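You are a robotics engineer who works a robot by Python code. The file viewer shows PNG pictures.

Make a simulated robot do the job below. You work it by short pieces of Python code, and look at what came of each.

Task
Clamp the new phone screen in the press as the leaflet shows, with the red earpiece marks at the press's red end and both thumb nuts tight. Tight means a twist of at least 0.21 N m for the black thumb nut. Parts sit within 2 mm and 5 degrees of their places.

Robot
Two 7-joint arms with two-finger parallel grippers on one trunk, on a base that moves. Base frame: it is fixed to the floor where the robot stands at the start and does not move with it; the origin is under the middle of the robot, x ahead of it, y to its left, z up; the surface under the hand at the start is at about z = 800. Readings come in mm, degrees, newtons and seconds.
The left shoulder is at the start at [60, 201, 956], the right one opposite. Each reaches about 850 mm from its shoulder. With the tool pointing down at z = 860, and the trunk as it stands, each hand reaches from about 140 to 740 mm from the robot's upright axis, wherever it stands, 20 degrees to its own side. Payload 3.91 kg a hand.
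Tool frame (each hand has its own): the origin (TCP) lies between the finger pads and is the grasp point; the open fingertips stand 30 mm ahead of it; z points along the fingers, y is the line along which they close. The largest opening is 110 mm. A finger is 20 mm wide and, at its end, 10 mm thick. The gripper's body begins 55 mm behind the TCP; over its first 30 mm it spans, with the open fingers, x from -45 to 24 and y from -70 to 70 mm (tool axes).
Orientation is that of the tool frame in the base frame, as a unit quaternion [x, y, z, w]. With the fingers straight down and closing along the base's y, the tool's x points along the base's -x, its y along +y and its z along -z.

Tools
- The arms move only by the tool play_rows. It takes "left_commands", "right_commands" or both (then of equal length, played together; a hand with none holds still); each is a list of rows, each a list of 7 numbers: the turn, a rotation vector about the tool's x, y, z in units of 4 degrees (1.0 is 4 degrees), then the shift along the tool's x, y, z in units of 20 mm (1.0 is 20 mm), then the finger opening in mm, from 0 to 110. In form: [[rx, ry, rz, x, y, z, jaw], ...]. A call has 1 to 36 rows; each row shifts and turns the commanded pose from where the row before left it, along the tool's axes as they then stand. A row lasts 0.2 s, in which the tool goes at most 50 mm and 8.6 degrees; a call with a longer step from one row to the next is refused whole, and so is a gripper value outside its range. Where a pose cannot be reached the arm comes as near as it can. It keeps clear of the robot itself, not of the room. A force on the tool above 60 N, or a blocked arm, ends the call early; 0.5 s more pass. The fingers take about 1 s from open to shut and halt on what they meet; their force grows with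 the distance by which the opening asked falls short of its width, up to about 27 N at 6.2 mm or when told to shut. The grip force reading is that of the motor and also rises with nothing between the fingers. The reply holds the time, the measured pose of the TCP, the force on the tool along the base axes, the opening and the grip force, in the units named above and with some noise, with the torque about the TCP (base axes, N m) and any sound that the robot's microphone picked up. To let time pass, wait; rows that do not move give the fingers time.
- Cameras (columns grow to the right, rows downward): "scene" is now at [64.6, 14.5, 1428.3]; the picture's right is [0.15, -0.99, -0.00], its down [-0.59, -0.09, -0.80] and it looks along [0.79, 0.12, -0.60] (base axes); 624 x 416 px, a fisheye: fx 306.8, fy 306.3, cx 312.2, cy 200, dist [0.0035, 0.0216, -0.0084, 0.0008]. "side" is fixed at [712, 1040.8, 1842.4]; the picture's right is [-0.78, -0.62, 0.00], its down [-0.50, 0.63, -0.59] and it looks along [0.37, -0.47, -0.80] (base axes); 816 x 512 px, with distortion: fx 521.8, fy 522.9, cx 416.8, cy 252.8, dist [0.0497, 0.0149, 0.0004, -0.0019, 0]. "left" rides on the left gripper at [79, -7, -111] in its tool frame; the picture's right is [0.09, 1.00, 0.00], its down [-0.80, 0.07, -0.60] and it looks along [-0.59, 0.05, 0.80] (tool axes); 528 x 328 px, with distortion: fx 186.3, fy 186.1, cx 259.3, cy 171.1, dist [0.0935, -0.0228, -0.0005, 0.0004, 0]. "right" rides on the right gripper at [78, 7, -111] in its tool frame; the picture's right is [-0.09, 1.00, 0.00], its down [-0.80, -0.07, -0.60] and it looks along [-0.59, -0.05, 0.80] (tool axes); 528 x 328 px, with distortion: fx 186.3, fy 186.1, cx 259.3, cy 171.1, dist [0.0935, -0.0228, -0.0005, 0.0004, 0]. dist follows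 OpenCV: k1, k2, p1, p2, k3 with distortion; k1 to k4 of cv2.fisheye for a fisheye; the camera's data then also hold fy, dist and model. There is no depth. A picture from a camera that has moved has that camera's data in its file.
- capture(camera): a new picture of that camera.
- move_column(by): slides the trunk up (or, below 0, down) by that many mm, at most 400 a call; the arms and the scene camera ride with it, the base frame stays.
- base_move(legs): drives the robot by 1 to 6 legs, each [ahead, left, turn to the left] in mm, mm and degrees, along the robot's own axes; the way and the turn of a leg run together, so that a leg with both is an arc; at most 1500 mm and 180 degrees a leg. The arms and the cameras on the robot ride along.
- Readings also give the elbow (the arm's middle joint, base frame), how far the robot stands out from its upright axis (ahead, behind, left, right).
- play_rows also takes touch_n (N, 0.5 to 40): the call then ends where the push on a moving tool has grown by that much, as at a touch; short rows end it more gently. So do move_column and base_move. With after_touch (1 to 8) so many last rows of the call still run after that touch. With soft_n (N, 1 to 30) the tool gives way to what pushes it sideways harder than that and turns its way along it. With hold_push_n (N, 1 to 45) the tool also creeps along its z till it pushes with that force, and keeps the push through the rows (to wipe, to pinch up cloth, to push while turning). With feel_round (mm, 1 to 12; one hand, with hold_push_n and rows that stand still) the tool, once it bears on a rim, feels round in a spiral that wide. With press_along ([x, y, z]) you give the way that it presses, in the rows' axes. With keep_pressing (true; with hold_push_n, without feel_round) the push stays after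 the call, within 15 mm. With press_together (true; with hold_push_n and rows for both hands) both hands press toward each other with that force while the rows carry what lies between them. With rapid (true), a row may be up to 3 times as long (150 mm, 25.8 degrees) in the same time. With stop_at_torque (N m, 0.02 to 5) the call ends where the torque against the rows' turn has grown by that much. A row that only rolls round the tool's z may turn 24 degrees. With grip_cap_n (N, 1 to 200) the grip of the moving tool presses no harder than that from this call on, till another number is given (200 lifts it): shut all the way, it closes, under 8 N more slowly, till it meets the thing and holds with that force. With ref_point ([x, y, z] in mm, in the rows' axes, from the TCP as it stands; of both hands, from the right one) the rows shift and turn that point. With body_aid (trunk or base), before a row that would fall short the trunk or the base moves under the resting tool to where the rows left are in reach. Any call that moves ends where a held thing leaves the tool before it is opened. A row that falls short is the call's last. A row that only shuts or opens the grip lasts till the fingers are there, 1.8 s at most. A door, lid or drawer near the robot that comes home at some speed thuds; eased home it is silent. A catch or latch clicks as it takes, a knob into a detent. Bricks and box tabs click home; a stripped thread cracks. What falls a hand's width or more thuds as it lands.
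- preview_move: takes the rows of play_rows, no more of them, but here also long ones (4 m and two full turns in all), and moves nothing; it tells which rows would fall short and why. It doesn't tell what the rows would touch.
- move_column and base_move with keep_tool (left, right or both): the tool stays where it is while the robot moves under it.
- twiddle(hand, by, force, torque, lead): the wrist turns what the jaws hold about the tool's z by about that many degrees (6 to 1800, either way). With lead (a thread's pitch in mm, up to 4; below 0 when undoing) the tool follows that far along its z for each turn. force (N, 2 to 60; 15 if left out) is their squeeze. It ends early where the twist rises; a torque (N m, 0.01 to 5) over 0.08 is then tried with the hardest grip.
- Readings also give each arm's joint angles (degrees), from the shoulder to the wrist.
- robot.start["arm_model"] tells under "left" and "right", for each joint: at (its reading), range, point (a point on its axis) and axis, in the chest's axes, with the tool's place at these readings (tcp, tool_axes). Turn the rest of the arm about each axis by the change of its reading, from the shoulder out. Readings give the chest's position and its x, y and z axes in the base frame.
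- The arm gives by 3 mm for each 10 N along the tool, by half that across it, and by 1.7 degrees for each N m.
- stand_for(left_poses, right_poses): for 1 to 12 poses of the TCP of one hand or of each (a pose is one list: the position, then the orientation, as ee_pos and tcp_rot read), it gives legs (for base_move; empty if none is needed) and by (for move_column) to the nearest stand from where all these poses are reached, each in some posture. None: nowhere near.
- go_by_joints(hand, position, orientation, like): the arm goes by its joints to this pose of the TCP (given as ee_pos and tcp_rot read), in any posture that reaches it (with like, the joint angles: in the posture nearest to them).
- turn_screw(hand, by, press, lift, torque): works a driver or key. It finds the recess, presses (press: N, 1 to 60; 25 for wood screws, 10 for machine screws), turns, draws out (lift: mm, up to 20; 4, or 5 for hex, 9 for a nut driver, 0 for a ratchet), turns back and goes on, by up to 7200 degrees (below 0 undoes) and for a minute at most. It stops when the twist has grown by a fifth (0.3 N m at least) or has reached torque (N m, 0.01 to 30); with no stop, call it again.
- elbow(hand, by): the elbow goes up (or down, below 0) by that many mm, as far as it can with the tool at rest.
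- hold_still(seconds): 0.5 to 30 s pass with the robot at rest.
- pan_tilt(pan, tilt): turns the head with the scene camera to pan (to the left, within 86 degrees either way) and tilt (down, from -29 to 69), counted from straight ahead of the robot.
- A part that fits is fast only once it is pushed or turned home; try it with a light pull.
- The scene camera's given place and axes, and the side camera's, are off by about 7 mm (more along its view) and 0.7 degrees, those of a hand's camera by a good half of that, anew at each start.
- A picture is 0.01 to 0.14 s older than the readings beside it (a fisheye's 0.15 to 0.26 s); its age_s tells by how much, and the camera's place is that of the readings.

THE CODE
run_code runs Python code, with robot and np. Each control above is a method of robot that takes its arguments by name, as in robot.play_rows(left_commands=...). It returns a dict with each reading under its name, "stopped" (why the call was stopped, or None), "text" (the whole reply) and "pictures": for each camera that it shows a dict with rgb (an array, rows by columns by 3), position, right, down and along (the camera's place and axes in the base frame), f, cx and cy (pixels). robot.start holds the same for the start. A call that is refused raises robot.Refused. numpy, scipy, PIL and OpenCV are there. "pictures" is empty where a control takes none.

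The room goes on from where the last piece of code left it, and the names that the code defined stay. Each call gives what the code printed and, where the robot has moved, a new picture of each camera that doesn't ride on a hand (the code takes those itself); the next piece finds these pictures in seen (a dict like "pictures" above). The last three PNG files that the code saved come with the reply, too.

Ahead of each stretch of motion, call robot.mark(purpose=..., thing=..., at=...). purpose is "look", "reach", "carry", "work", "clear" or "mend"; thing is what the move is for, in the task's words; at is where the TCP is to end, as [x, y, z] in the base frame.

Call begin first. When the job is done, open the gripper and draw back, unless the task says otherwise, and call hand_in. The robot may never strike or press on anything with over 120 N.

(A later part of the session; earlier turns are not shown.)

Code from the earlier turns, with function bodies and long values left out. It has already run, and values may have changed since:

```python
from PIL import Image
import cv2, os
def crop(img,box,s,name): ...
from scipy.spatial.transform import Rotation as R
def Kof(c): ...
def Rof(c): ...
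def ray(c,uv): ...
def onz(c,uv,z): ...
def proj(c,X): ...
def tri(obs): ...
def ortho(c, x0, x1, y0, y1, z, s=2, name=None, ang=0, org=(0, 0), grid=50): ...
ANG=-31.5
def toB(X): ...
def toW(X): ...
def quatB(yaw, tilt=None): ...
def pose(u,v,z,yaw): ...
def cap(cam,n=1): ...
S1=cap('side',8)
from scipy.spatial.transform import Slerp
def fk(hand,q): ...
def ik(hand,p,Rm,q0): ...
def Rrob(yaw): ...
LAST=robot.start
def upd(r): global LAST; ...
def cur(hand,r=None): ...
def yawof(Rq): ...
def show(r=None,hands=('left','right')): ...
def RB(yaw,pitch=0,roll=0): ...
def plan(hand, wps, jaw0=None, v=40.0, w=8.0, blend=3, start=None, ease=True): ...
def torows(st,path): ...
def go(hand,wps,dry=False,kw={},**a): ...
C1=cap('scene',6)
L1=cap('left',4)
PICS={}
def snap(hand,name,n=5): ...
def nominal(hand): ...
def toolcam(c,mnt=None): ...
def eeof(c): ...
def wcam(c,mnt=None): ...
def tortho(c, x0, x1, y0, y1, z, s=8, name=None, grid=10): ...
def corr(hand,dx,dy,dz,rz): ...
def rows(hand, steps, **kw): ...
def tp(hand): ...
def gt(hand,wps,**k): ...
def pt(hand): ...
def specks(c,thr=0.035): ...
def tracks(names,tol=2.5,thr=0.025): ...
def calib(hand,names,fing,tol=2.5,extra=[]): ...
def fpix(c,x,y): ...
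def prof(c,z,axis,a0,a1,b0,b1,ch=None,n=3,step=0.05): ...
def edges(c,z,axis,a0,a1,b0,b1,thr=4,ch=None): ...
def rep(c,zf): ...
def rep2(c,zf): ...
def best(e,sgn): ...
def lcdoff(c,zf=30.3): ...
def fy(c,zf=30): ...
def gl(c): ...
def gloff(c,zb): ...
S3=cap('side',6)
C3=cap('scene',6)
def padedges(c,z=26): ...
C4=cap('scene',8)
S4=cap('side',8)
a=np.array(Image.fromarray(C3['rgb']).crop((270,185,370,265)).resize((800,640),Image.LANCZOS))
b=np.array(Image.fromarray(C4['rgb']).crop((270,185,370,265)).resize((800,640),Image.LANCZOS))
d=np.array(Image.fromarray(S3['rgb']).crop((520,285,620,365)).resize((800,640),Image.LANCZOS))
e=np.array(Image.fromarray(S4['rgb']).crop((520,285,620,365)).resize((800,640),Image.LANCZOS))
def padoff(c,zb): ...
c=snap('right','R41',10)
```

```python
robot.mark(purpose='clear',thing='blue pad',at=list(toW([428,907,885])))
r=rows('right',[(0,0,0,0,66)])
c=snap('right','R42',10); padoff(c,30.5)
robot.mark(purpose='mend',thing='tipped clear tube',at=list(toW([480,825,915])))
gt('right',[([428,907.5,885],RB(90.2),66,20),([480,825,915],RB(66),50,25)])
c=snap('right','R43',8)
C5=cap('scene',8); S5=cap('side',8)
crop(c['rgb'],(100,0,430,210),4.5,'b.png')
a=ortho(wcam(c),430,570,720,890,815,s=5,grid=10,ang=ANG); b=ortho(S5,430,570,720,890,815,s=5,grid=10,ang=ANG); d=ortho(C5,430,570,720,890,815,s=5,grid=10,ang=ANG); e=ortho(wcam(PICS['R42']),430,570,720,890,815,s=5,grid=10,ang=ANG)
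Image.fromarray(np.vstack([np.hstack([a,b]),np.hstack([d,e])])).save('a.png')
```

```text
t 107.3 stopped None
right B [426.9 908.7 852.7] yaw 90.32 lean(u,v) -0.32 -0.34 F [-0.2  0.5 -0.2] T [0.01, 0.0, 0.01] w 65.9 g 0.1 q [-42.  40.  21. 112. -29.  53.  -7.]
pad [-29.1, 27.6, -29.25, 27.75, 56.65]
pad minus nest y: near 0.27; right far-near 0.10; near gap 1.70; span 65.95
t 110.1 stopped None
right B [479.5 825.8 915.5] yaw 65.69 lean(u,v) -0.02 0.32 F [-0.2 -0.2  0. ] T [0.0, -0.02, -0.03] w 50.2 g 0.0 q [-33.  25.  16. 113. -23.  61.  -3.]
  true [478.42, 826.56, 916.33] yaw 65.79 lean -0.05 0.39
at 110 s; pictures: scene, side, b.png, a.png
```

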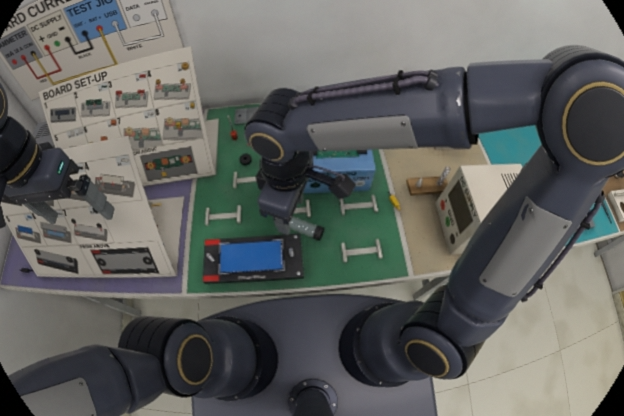

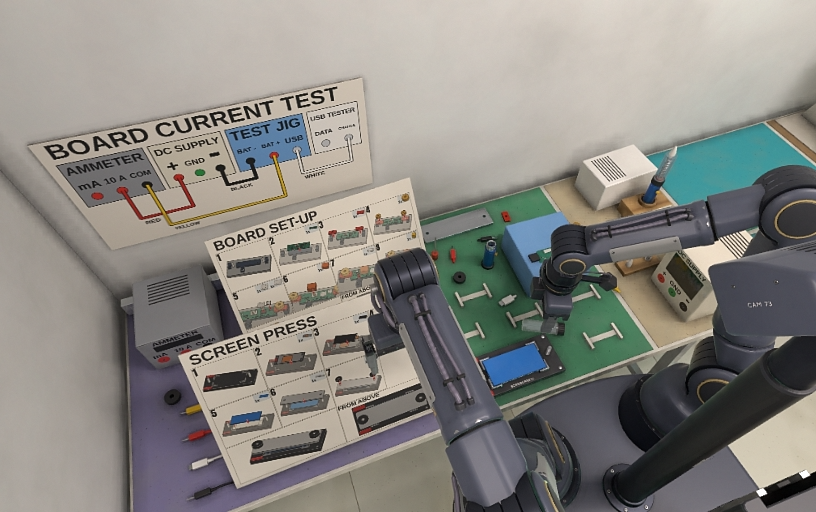

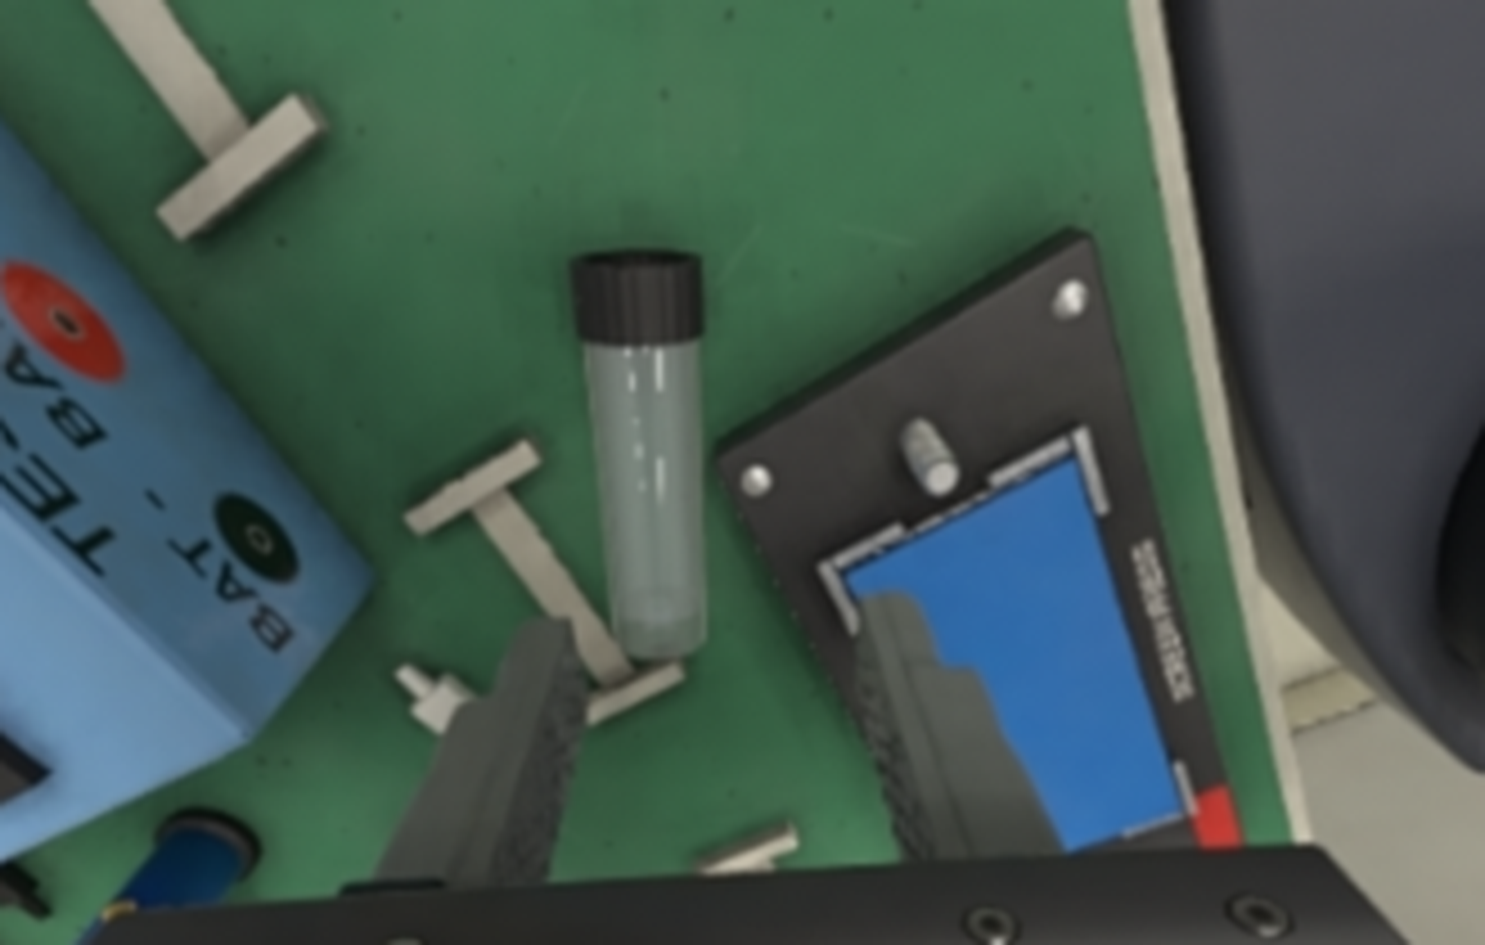

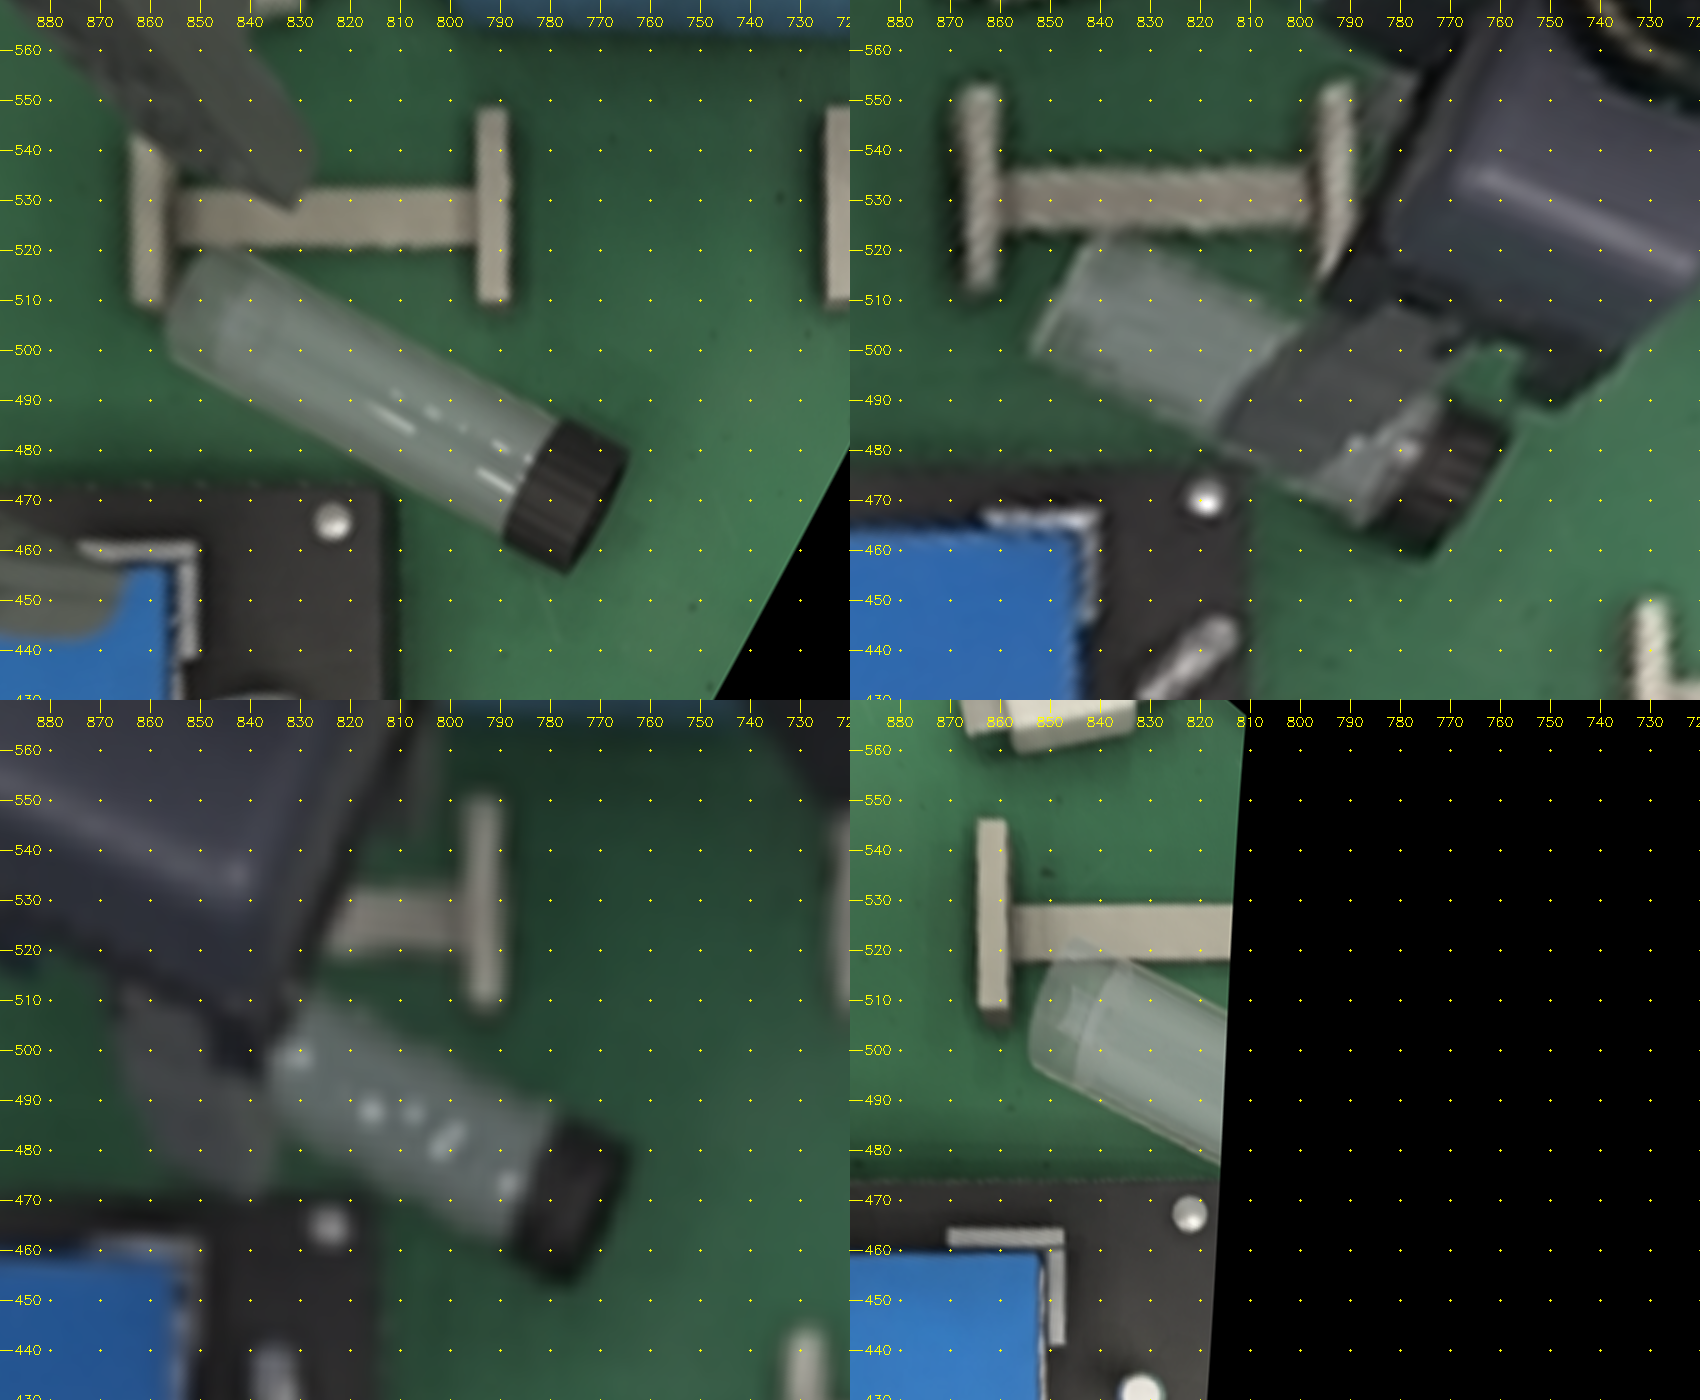

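```python
ims=[ortho(x,440,560,690,810,801,s=4.5,grid=10,ang=ANG) for x in (wcam(PICS['R36']),wcam(PICS['R1']),wcam(PICS['R43']),S1,C1,L1)]
Image.fromarray(np.vstack([np.hstack(ims[:3]),np.hstack(ims[3:])])).save('a.png')
def RfromXZ(xb,zb):
    zb=np.array(zb,float); zb/=np.linalg.norm(zb); xb=np.array(xb,float); xb-=zb*(xb@zb); xb/=np.linalg.norm(xb)
    return R.from_matrix(np.stack([toW(xb),toW(np.cross(zb,xb)),toW(zb)],1))
av=np.array([0.476,0.879,0]); up=np.array([0,0,1.])
z0=-(av+up)/2**.5; x0=(up-av)/2**.5; Rg=RfromXZ(x0,z0)
G=np.array([467.8,771.5,814.6])+av*12.5; Tg=G-z0*23
ph=np.radians(61.6+40); a1=np.array([np.cos(ph),np.sin(ph),0]); z1=(a1-up)/2**.5; x1=(-a1-up)/2**.5; Rf=RfromXZ(x1,z1)
G1=np.array([475,757,801+12.5]); Tf=G1-z1*23
q=LAST['right_joint angles']; base=np.array([175.5,813.6,956.])
Wb=R.from_euler('z',-ANG,degrees=True)
sl=Slerp([0,1],R.concatenate([Rg,Rf]))
for n,T_,R_ in [('pre',Tg-z0*50,Rg),('grasp',Tg,Rg),('mid',(Tg+Tf)/2+[0,0,50],sl(0.5)),('final',Tf,Rf),('back',Tf-z1*50,Rf)]:
    q,e=ik('right',T_-base,(Wb*R_).as_matrix(),q); pts=fk('right',q)[2]+base
    print(n,T_,q.round(),round(e,1),'elbow',pts[3].round(),'wrist',pts[5].round())
```

```text
pre [498.3 827.9 866.2] [-41.  58.   7.  84. -23. 100.   1.] 0.0 elbow [ 450.  728. 1189.] wrist [ 567.  955. 1011.]
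grasp [481.5 796.8 830.9] [-39.  57.   6.  94. -25.  92.   3.] 0.0 elbow [ 455.  718. 1190.] wrist [550. 924. 976.]
mid [479.9 768.9 880.3] [-21.  25.  15. 117. -19.  59. -31.] 0.0 elbow [ 364.  555. 1263.] wrist [ 509.  765. 1083.]
final [478.3 741.1 829.8] [ 47.  39.  56. 130. -12.  33. -86.] 0.0 elbow [ 378.  375. 1150.] wrist [507. 599. 975.]
back [485.4 706.4 865.1] [ 58.  33.  64. 127.  -7.  45. -91.] 0.0 elbow [ 331.  368. 1169.] wrist [ 515.  564. 1010.]
at 110 s; pictures: a.png
```

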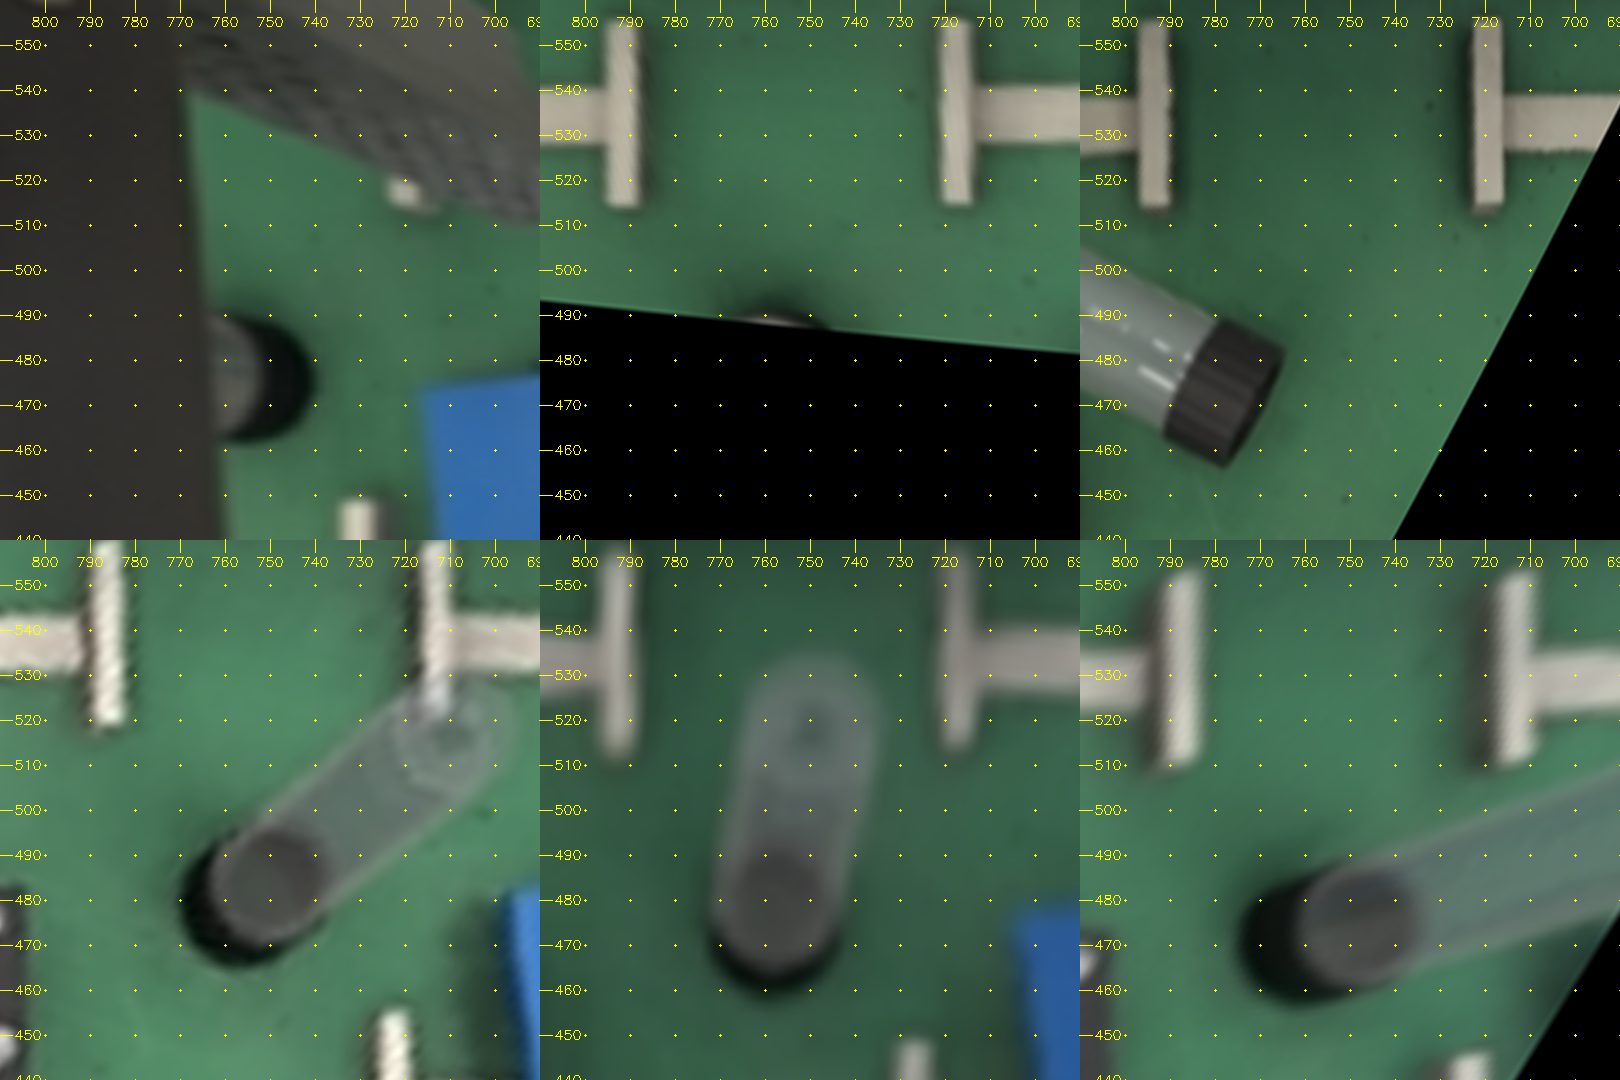

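```python
robot.mark(purpose='mend',thing='tipped clear tube',at=list(toW(Tg)))
wps=[(Tg-z0*65+[0,0,5],Rg,36),(Tg-z0*28,Rg,35,14)]
gt('right',wps,dry=True); gt('right',wps)
c=snap('right','R44',8)
crop(c['rgb'],(130,0,400,210),5,'b.png')
w=wcam(c); p,q=eeof(c)
im=ortho(w,430,540,740,870,814.6,s=7,grid=10,ang=ANG)
for P_ in (np.array([467.8,771.5]),np.array([467.8,771.5])+av[:2]*87): cv2.circle(im,(int((870-P_[1])*7),int((540-P_[0])*7)),4,(255,0,0),-1)
Image.fromarray(im).save('a.png'); print('G in tool',q.inv().apply(toW(G)-p))
```

```text
12 rows every row is in reach
t 112.9 stopped None
right B [491.6 812.6 848.3] yaw 61.52 lean(u,v) -18.82 -35.97 F [ 0.2  1.  -0.2] T [0.0, -0.03, 0.02] w 35.1 g 0.1 q [-40.  57.   7.  90. -25.  96.   2.]
  true [492.53, 813.18, 849.74] yaw 61.51 lean -18.89 -35.96
G in tool [ 0.4  2.3 50.2]
at 113 s; pictures: scene, side, b.png, a.png
```

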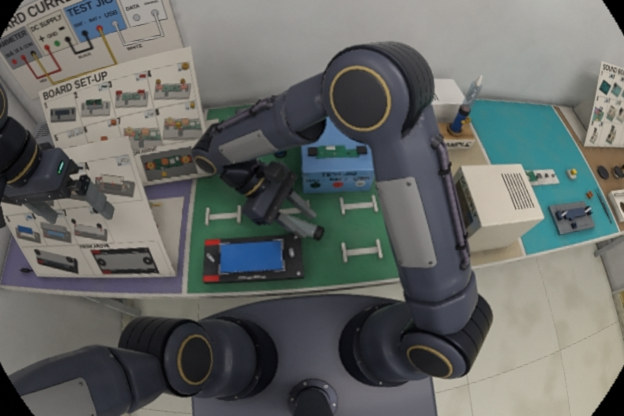

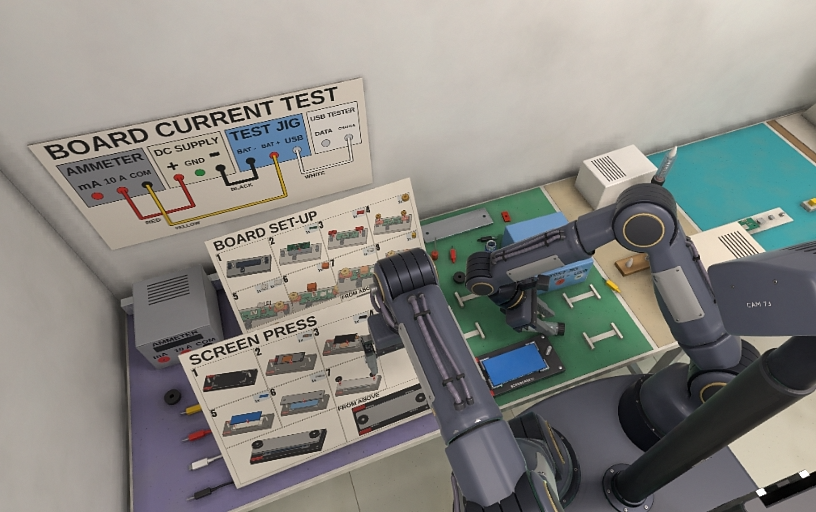

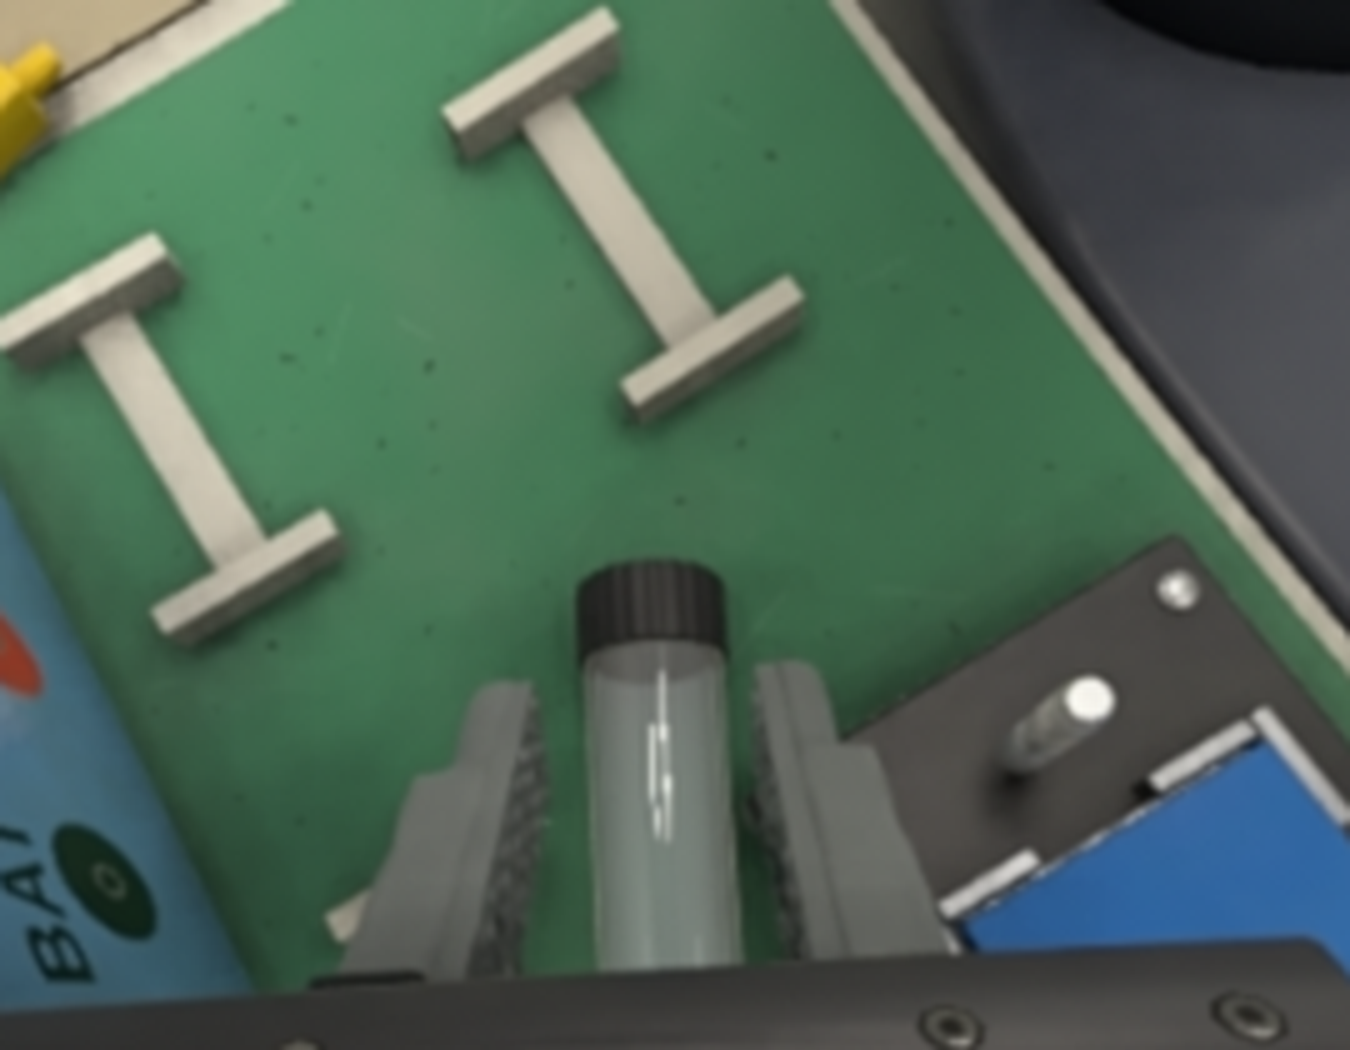

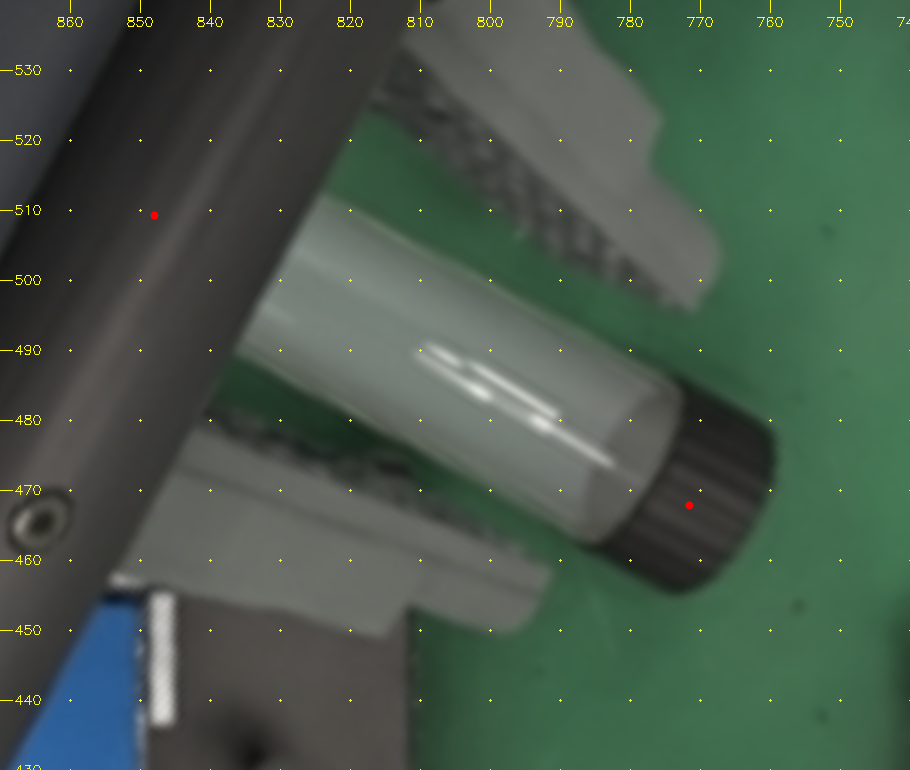

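```python
G=np.array([467.6,768.3,814.6])+av*12.5; Tg=G-z0*23
gt('right',[(Tg-z0*6,Rg,35,5),(Tg,Rg,35,2)],blend=1,kw=dict(touch_n=3))
c=snap('right','R45',6); a=np.array(Image.fromarray(c['rgb']).crop((190,70,340,200)).resize((900,780),Image.LANCZOS))
r=rows('right',[(0,0,0,0,0)],grip_cap_n=14); pt('right')
c=snap('right','R46',6); b=np.array(Image.fromarray(c['rgb']).crop((190,70,340,200)).resize((900,780),Image.LANCZOS))
Image.fromarray(np.hstack([a,b])).save('a.png')
```

```text
t 115.0 stopped None
right B [480.5 794.3 829.2] yaw 61.85 lean(u,v) -19.62 -35.50 F [ 0.7 -0.9  0.6] T [-0.01, 0.01, 0.01] w 35.1 g 0.1 q [-38.  57.   7.  95. -25.  91.   3.]
  true [481.14, 794.08, 830.51] yaw 61.90 lean -19.69 -35.47
t 116.2 stopped None
right B [480.8 794.1 829.1] yaw 61.60 lean(u,v) -19.56 -35.67 F [-0.1  0.2  0.8] T [-0.03, 0.01, 0.0] w 27.4 g 13.1 q [-38.  57.   7.  95. -25.  91.   3.]
  true [481.07, 795.38, 830.15] yaw 61.65 lean -19.61 -35.55
at 116 s; pictures: scene, side, a.png
```

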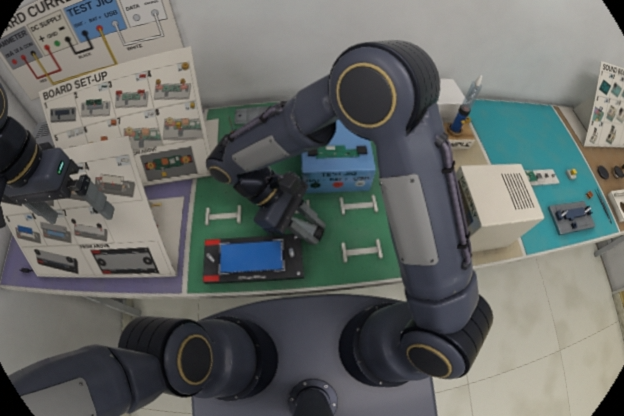

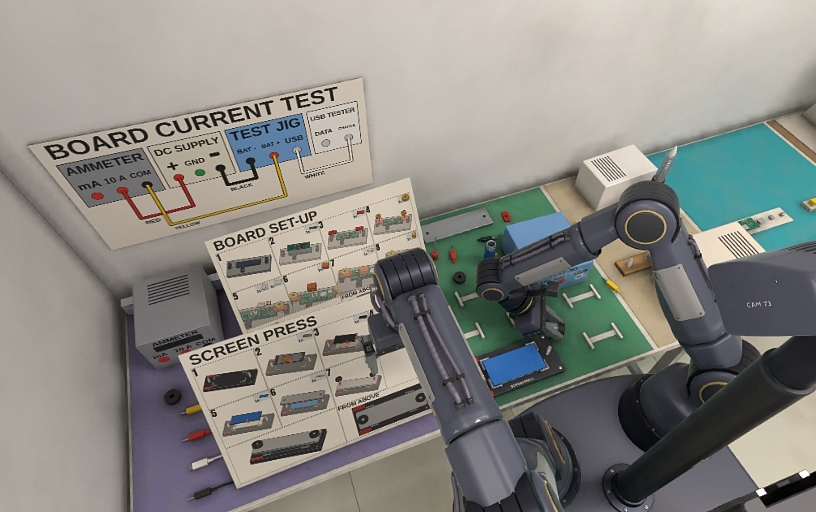

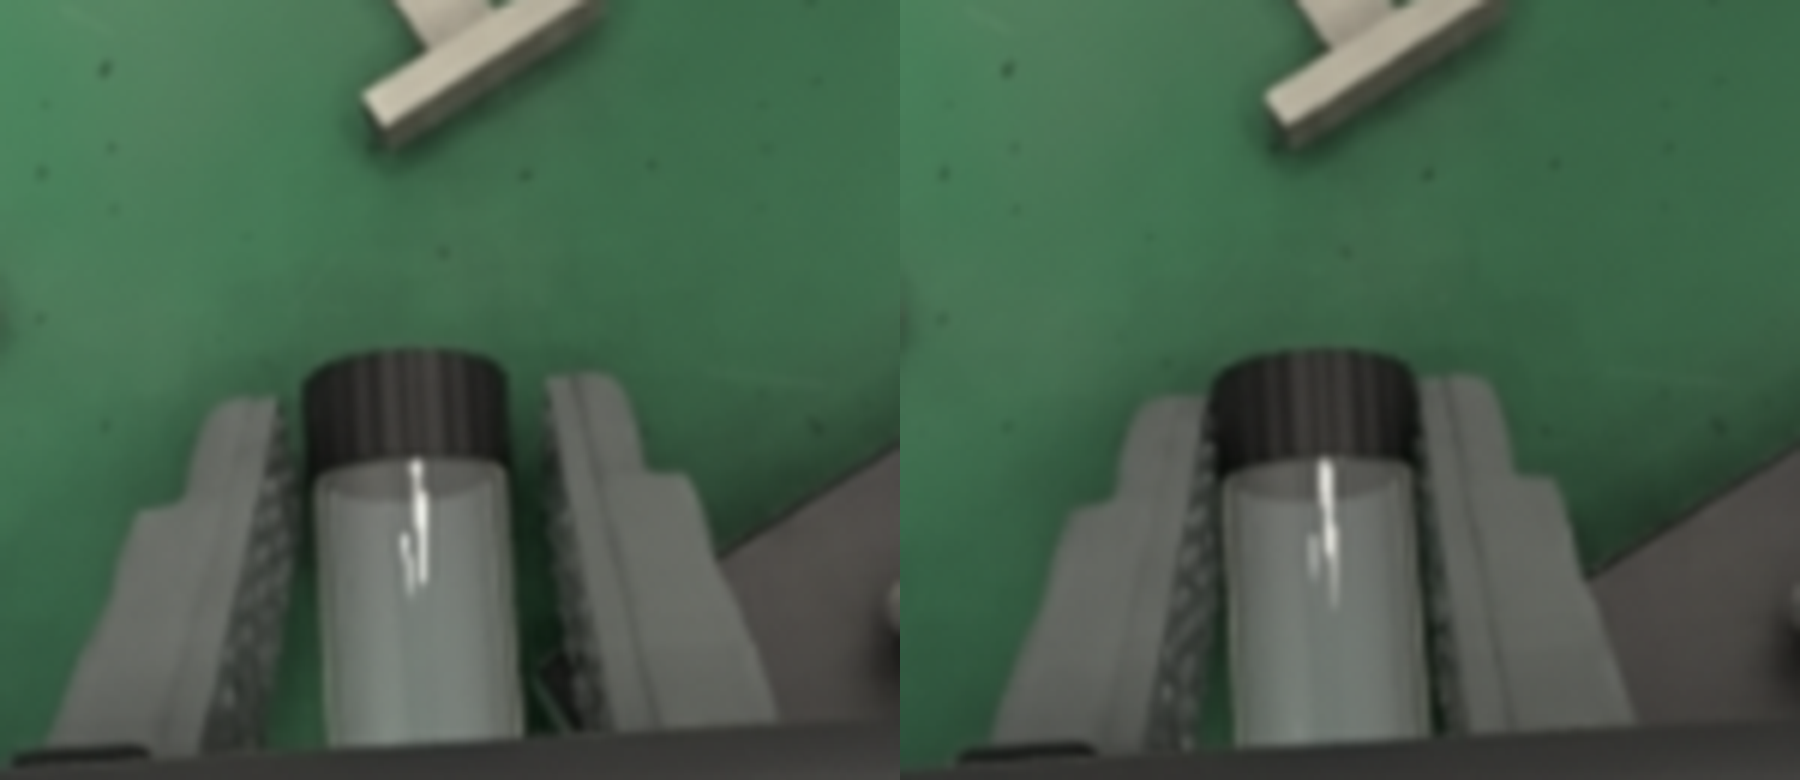

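```python
ph=np.radians(61.6+42); a1=np.array([np.cos(ph),np.sin(ph),0]); z1=(a1-up)/2**.5; x1=(-a1-up)/2**.5; Rf=RfromXZ(x1,z1)*R.from_euler('y',0,degrees=True)
G1=np.array([476,756.5,801+12.5]); Tf=G1-z1*23
sl=Slerp([0,1],R.concatenate([Rg,Rf]))
robot.mark(purpose='mend',thing='clear tube, stood up at its old spot',at=list(toW(Tf)))
wps=[(Tg+[0,0,32],Rg,0,12),((Tg+Tf)/2+[0,0,55],sl(0.5),0),(Tf+[0,0,35],Rf,0),(Tf+[0,0,12],Rf,0,10)]
gt('right',wps,dry=True,w=7); gt('right',wps,w=7)
print('elbow',toB(LAST['right_elbow']))
c=snap('right','R47',6); crop(c['rgb'],(130,0,400,210),4,'b.png')
C6=cap('scene',6); S6=cap('side',6)
def line(im,cm,A,B,box,s):
    uv=(proj(cm,toW(np.array([A,B])))+.5-np.array(box[:2]))*s; cv2.line(im,tuple(uv[0].astype(int)),tuple(uv[1].astype(int)),(255,0,0),1)
o=[]
for cm,box in((C6,(280,185,380,265)),(S6,(520,275,620,355))):
    im=np.array(Image.fromarray(cm['rgb']).crop(box).resize((800,640),Image.LANCZOS)); line(im,cm,[476,756.5,813],[476,756.5,901],box,8); o.append(im)
Image.fromarray(np.hstack(o)).save('a.png')
```

```text
22 rows every row is in reach
t 121.6 stopped None
right B [480.9 738.3 840.5] yaw 103.32 lean(u,v) -9.40 39.66 F [-0.6 -0.   0. ] T [-0.01, 0.01, -0.01] w 27.4 g 12.7 q [  30.   27.   33.  129.   16.   38. -113.]
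  true [480.78, 738.37, 841.46] yaw 103.32 lean -9.36 39.56
elbow [ 369.7  438.2 1212.8]
at 122 s; pictures: scene, side, b.png, a.png
```

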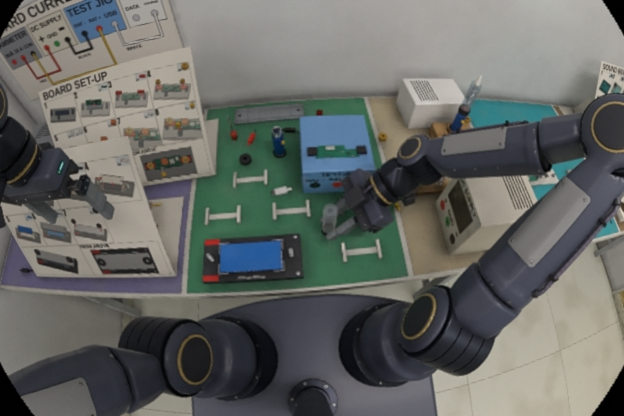

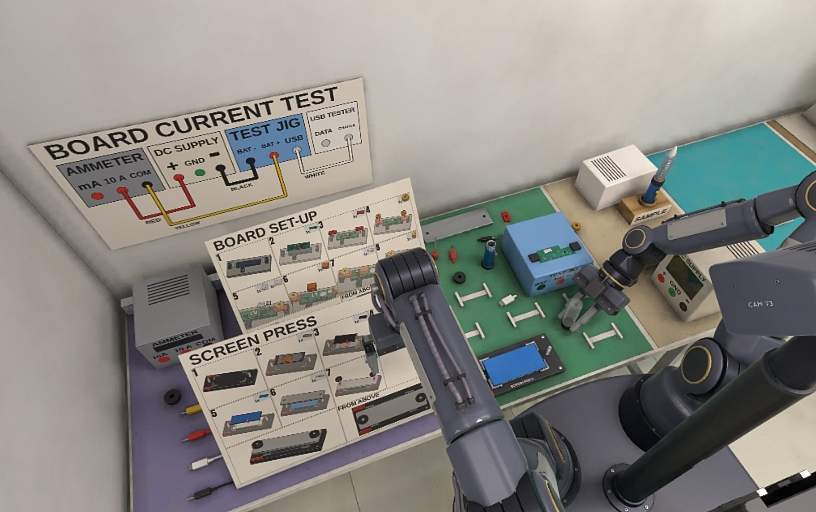

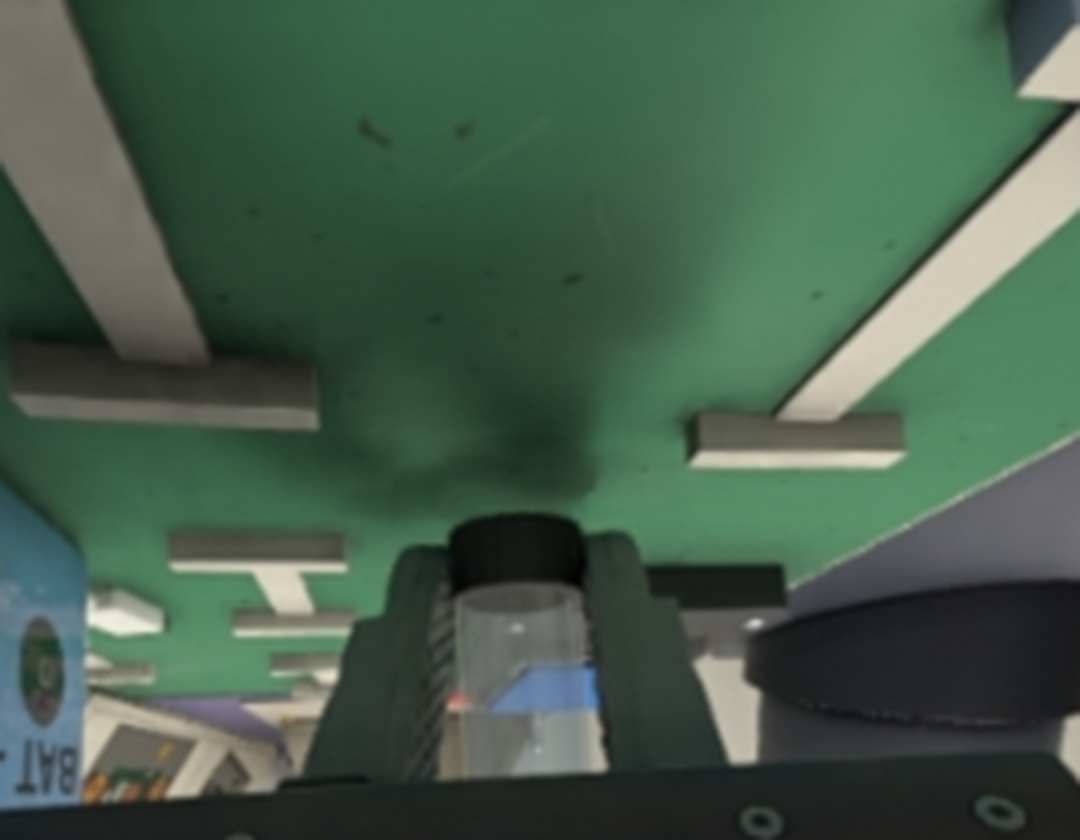

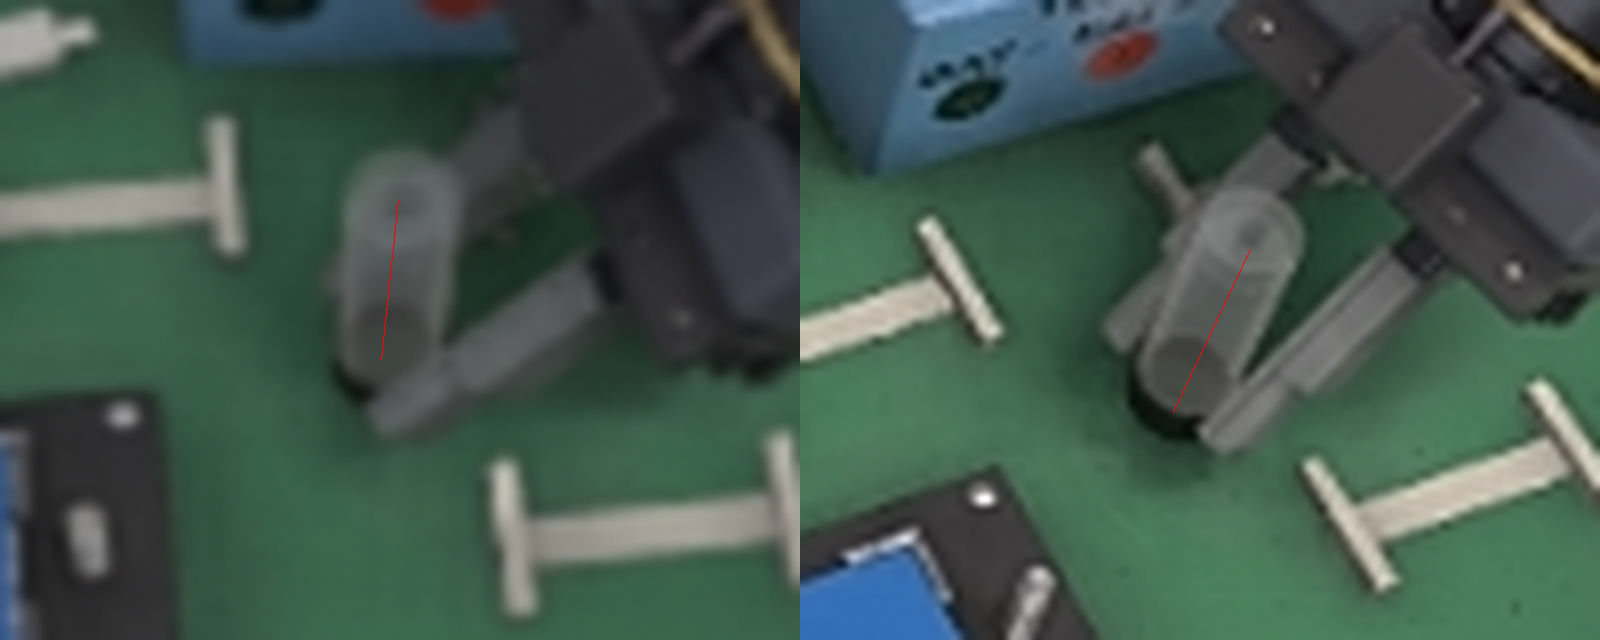

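```python
p,q=tp('right'); b=toB(p)
gt('right',[(b-[0,0,7],None,0,3.5),(b-[0,0,17],None,0,1)],blend=1,kw=dict(touch_n=2))
if LAST['stopped']:
    r=rows('right',[(0,0,0,0,44)])
c=snap('right','R48',6); crop(c['rgb'],(130,0,400,210),4,'b.png')
C6=cap('scene',6); S6=cap('side',6)
o=[]
for cm,c0,box in((C6,C3,(280,185,380,265)),(S6,S3,(520,275,620,355))):
    o.append(np.hstack([np.array(Image.fromarray(x['rgb']).crop(box).resize((700,560),Image.LANCZOS)) for x in (c0,cm)]))
Image.fromarray(np.vstack(o)).save('a.png')
```

```text
t 124.0 stopped stopped in row 9 (right hand): the force on the tool changed by as much as was asked; the commanded pose now lies on the row's line, as far along as the tool got
right B [479.6 739.5 827.3] yaw 103.36 lean(u,v) -9.35 39.73 F [0.2 0.1 3.1] T [0.05, -0.01, -0.02] w 27.4 g 13.0 q [  30.   29.   32.  129.   16.   36. -114.]
  true [480.2, 738.38, 830.18] yaw 103.33 lean -9.44 39.67
t 124.8 stopped None
right B [479.3 739.7 826.9] yaw 103.34 lean(u,v) -9.18 39.59 F [-0.8 -0.2 -0.3] T [0.01, 0.02, 0.02] w 43.5 g 0.1 q [  30.   29.   32.  130.   16.   36. -114.]
at 125 s; pictures: scene, side, b.png, a.png
```

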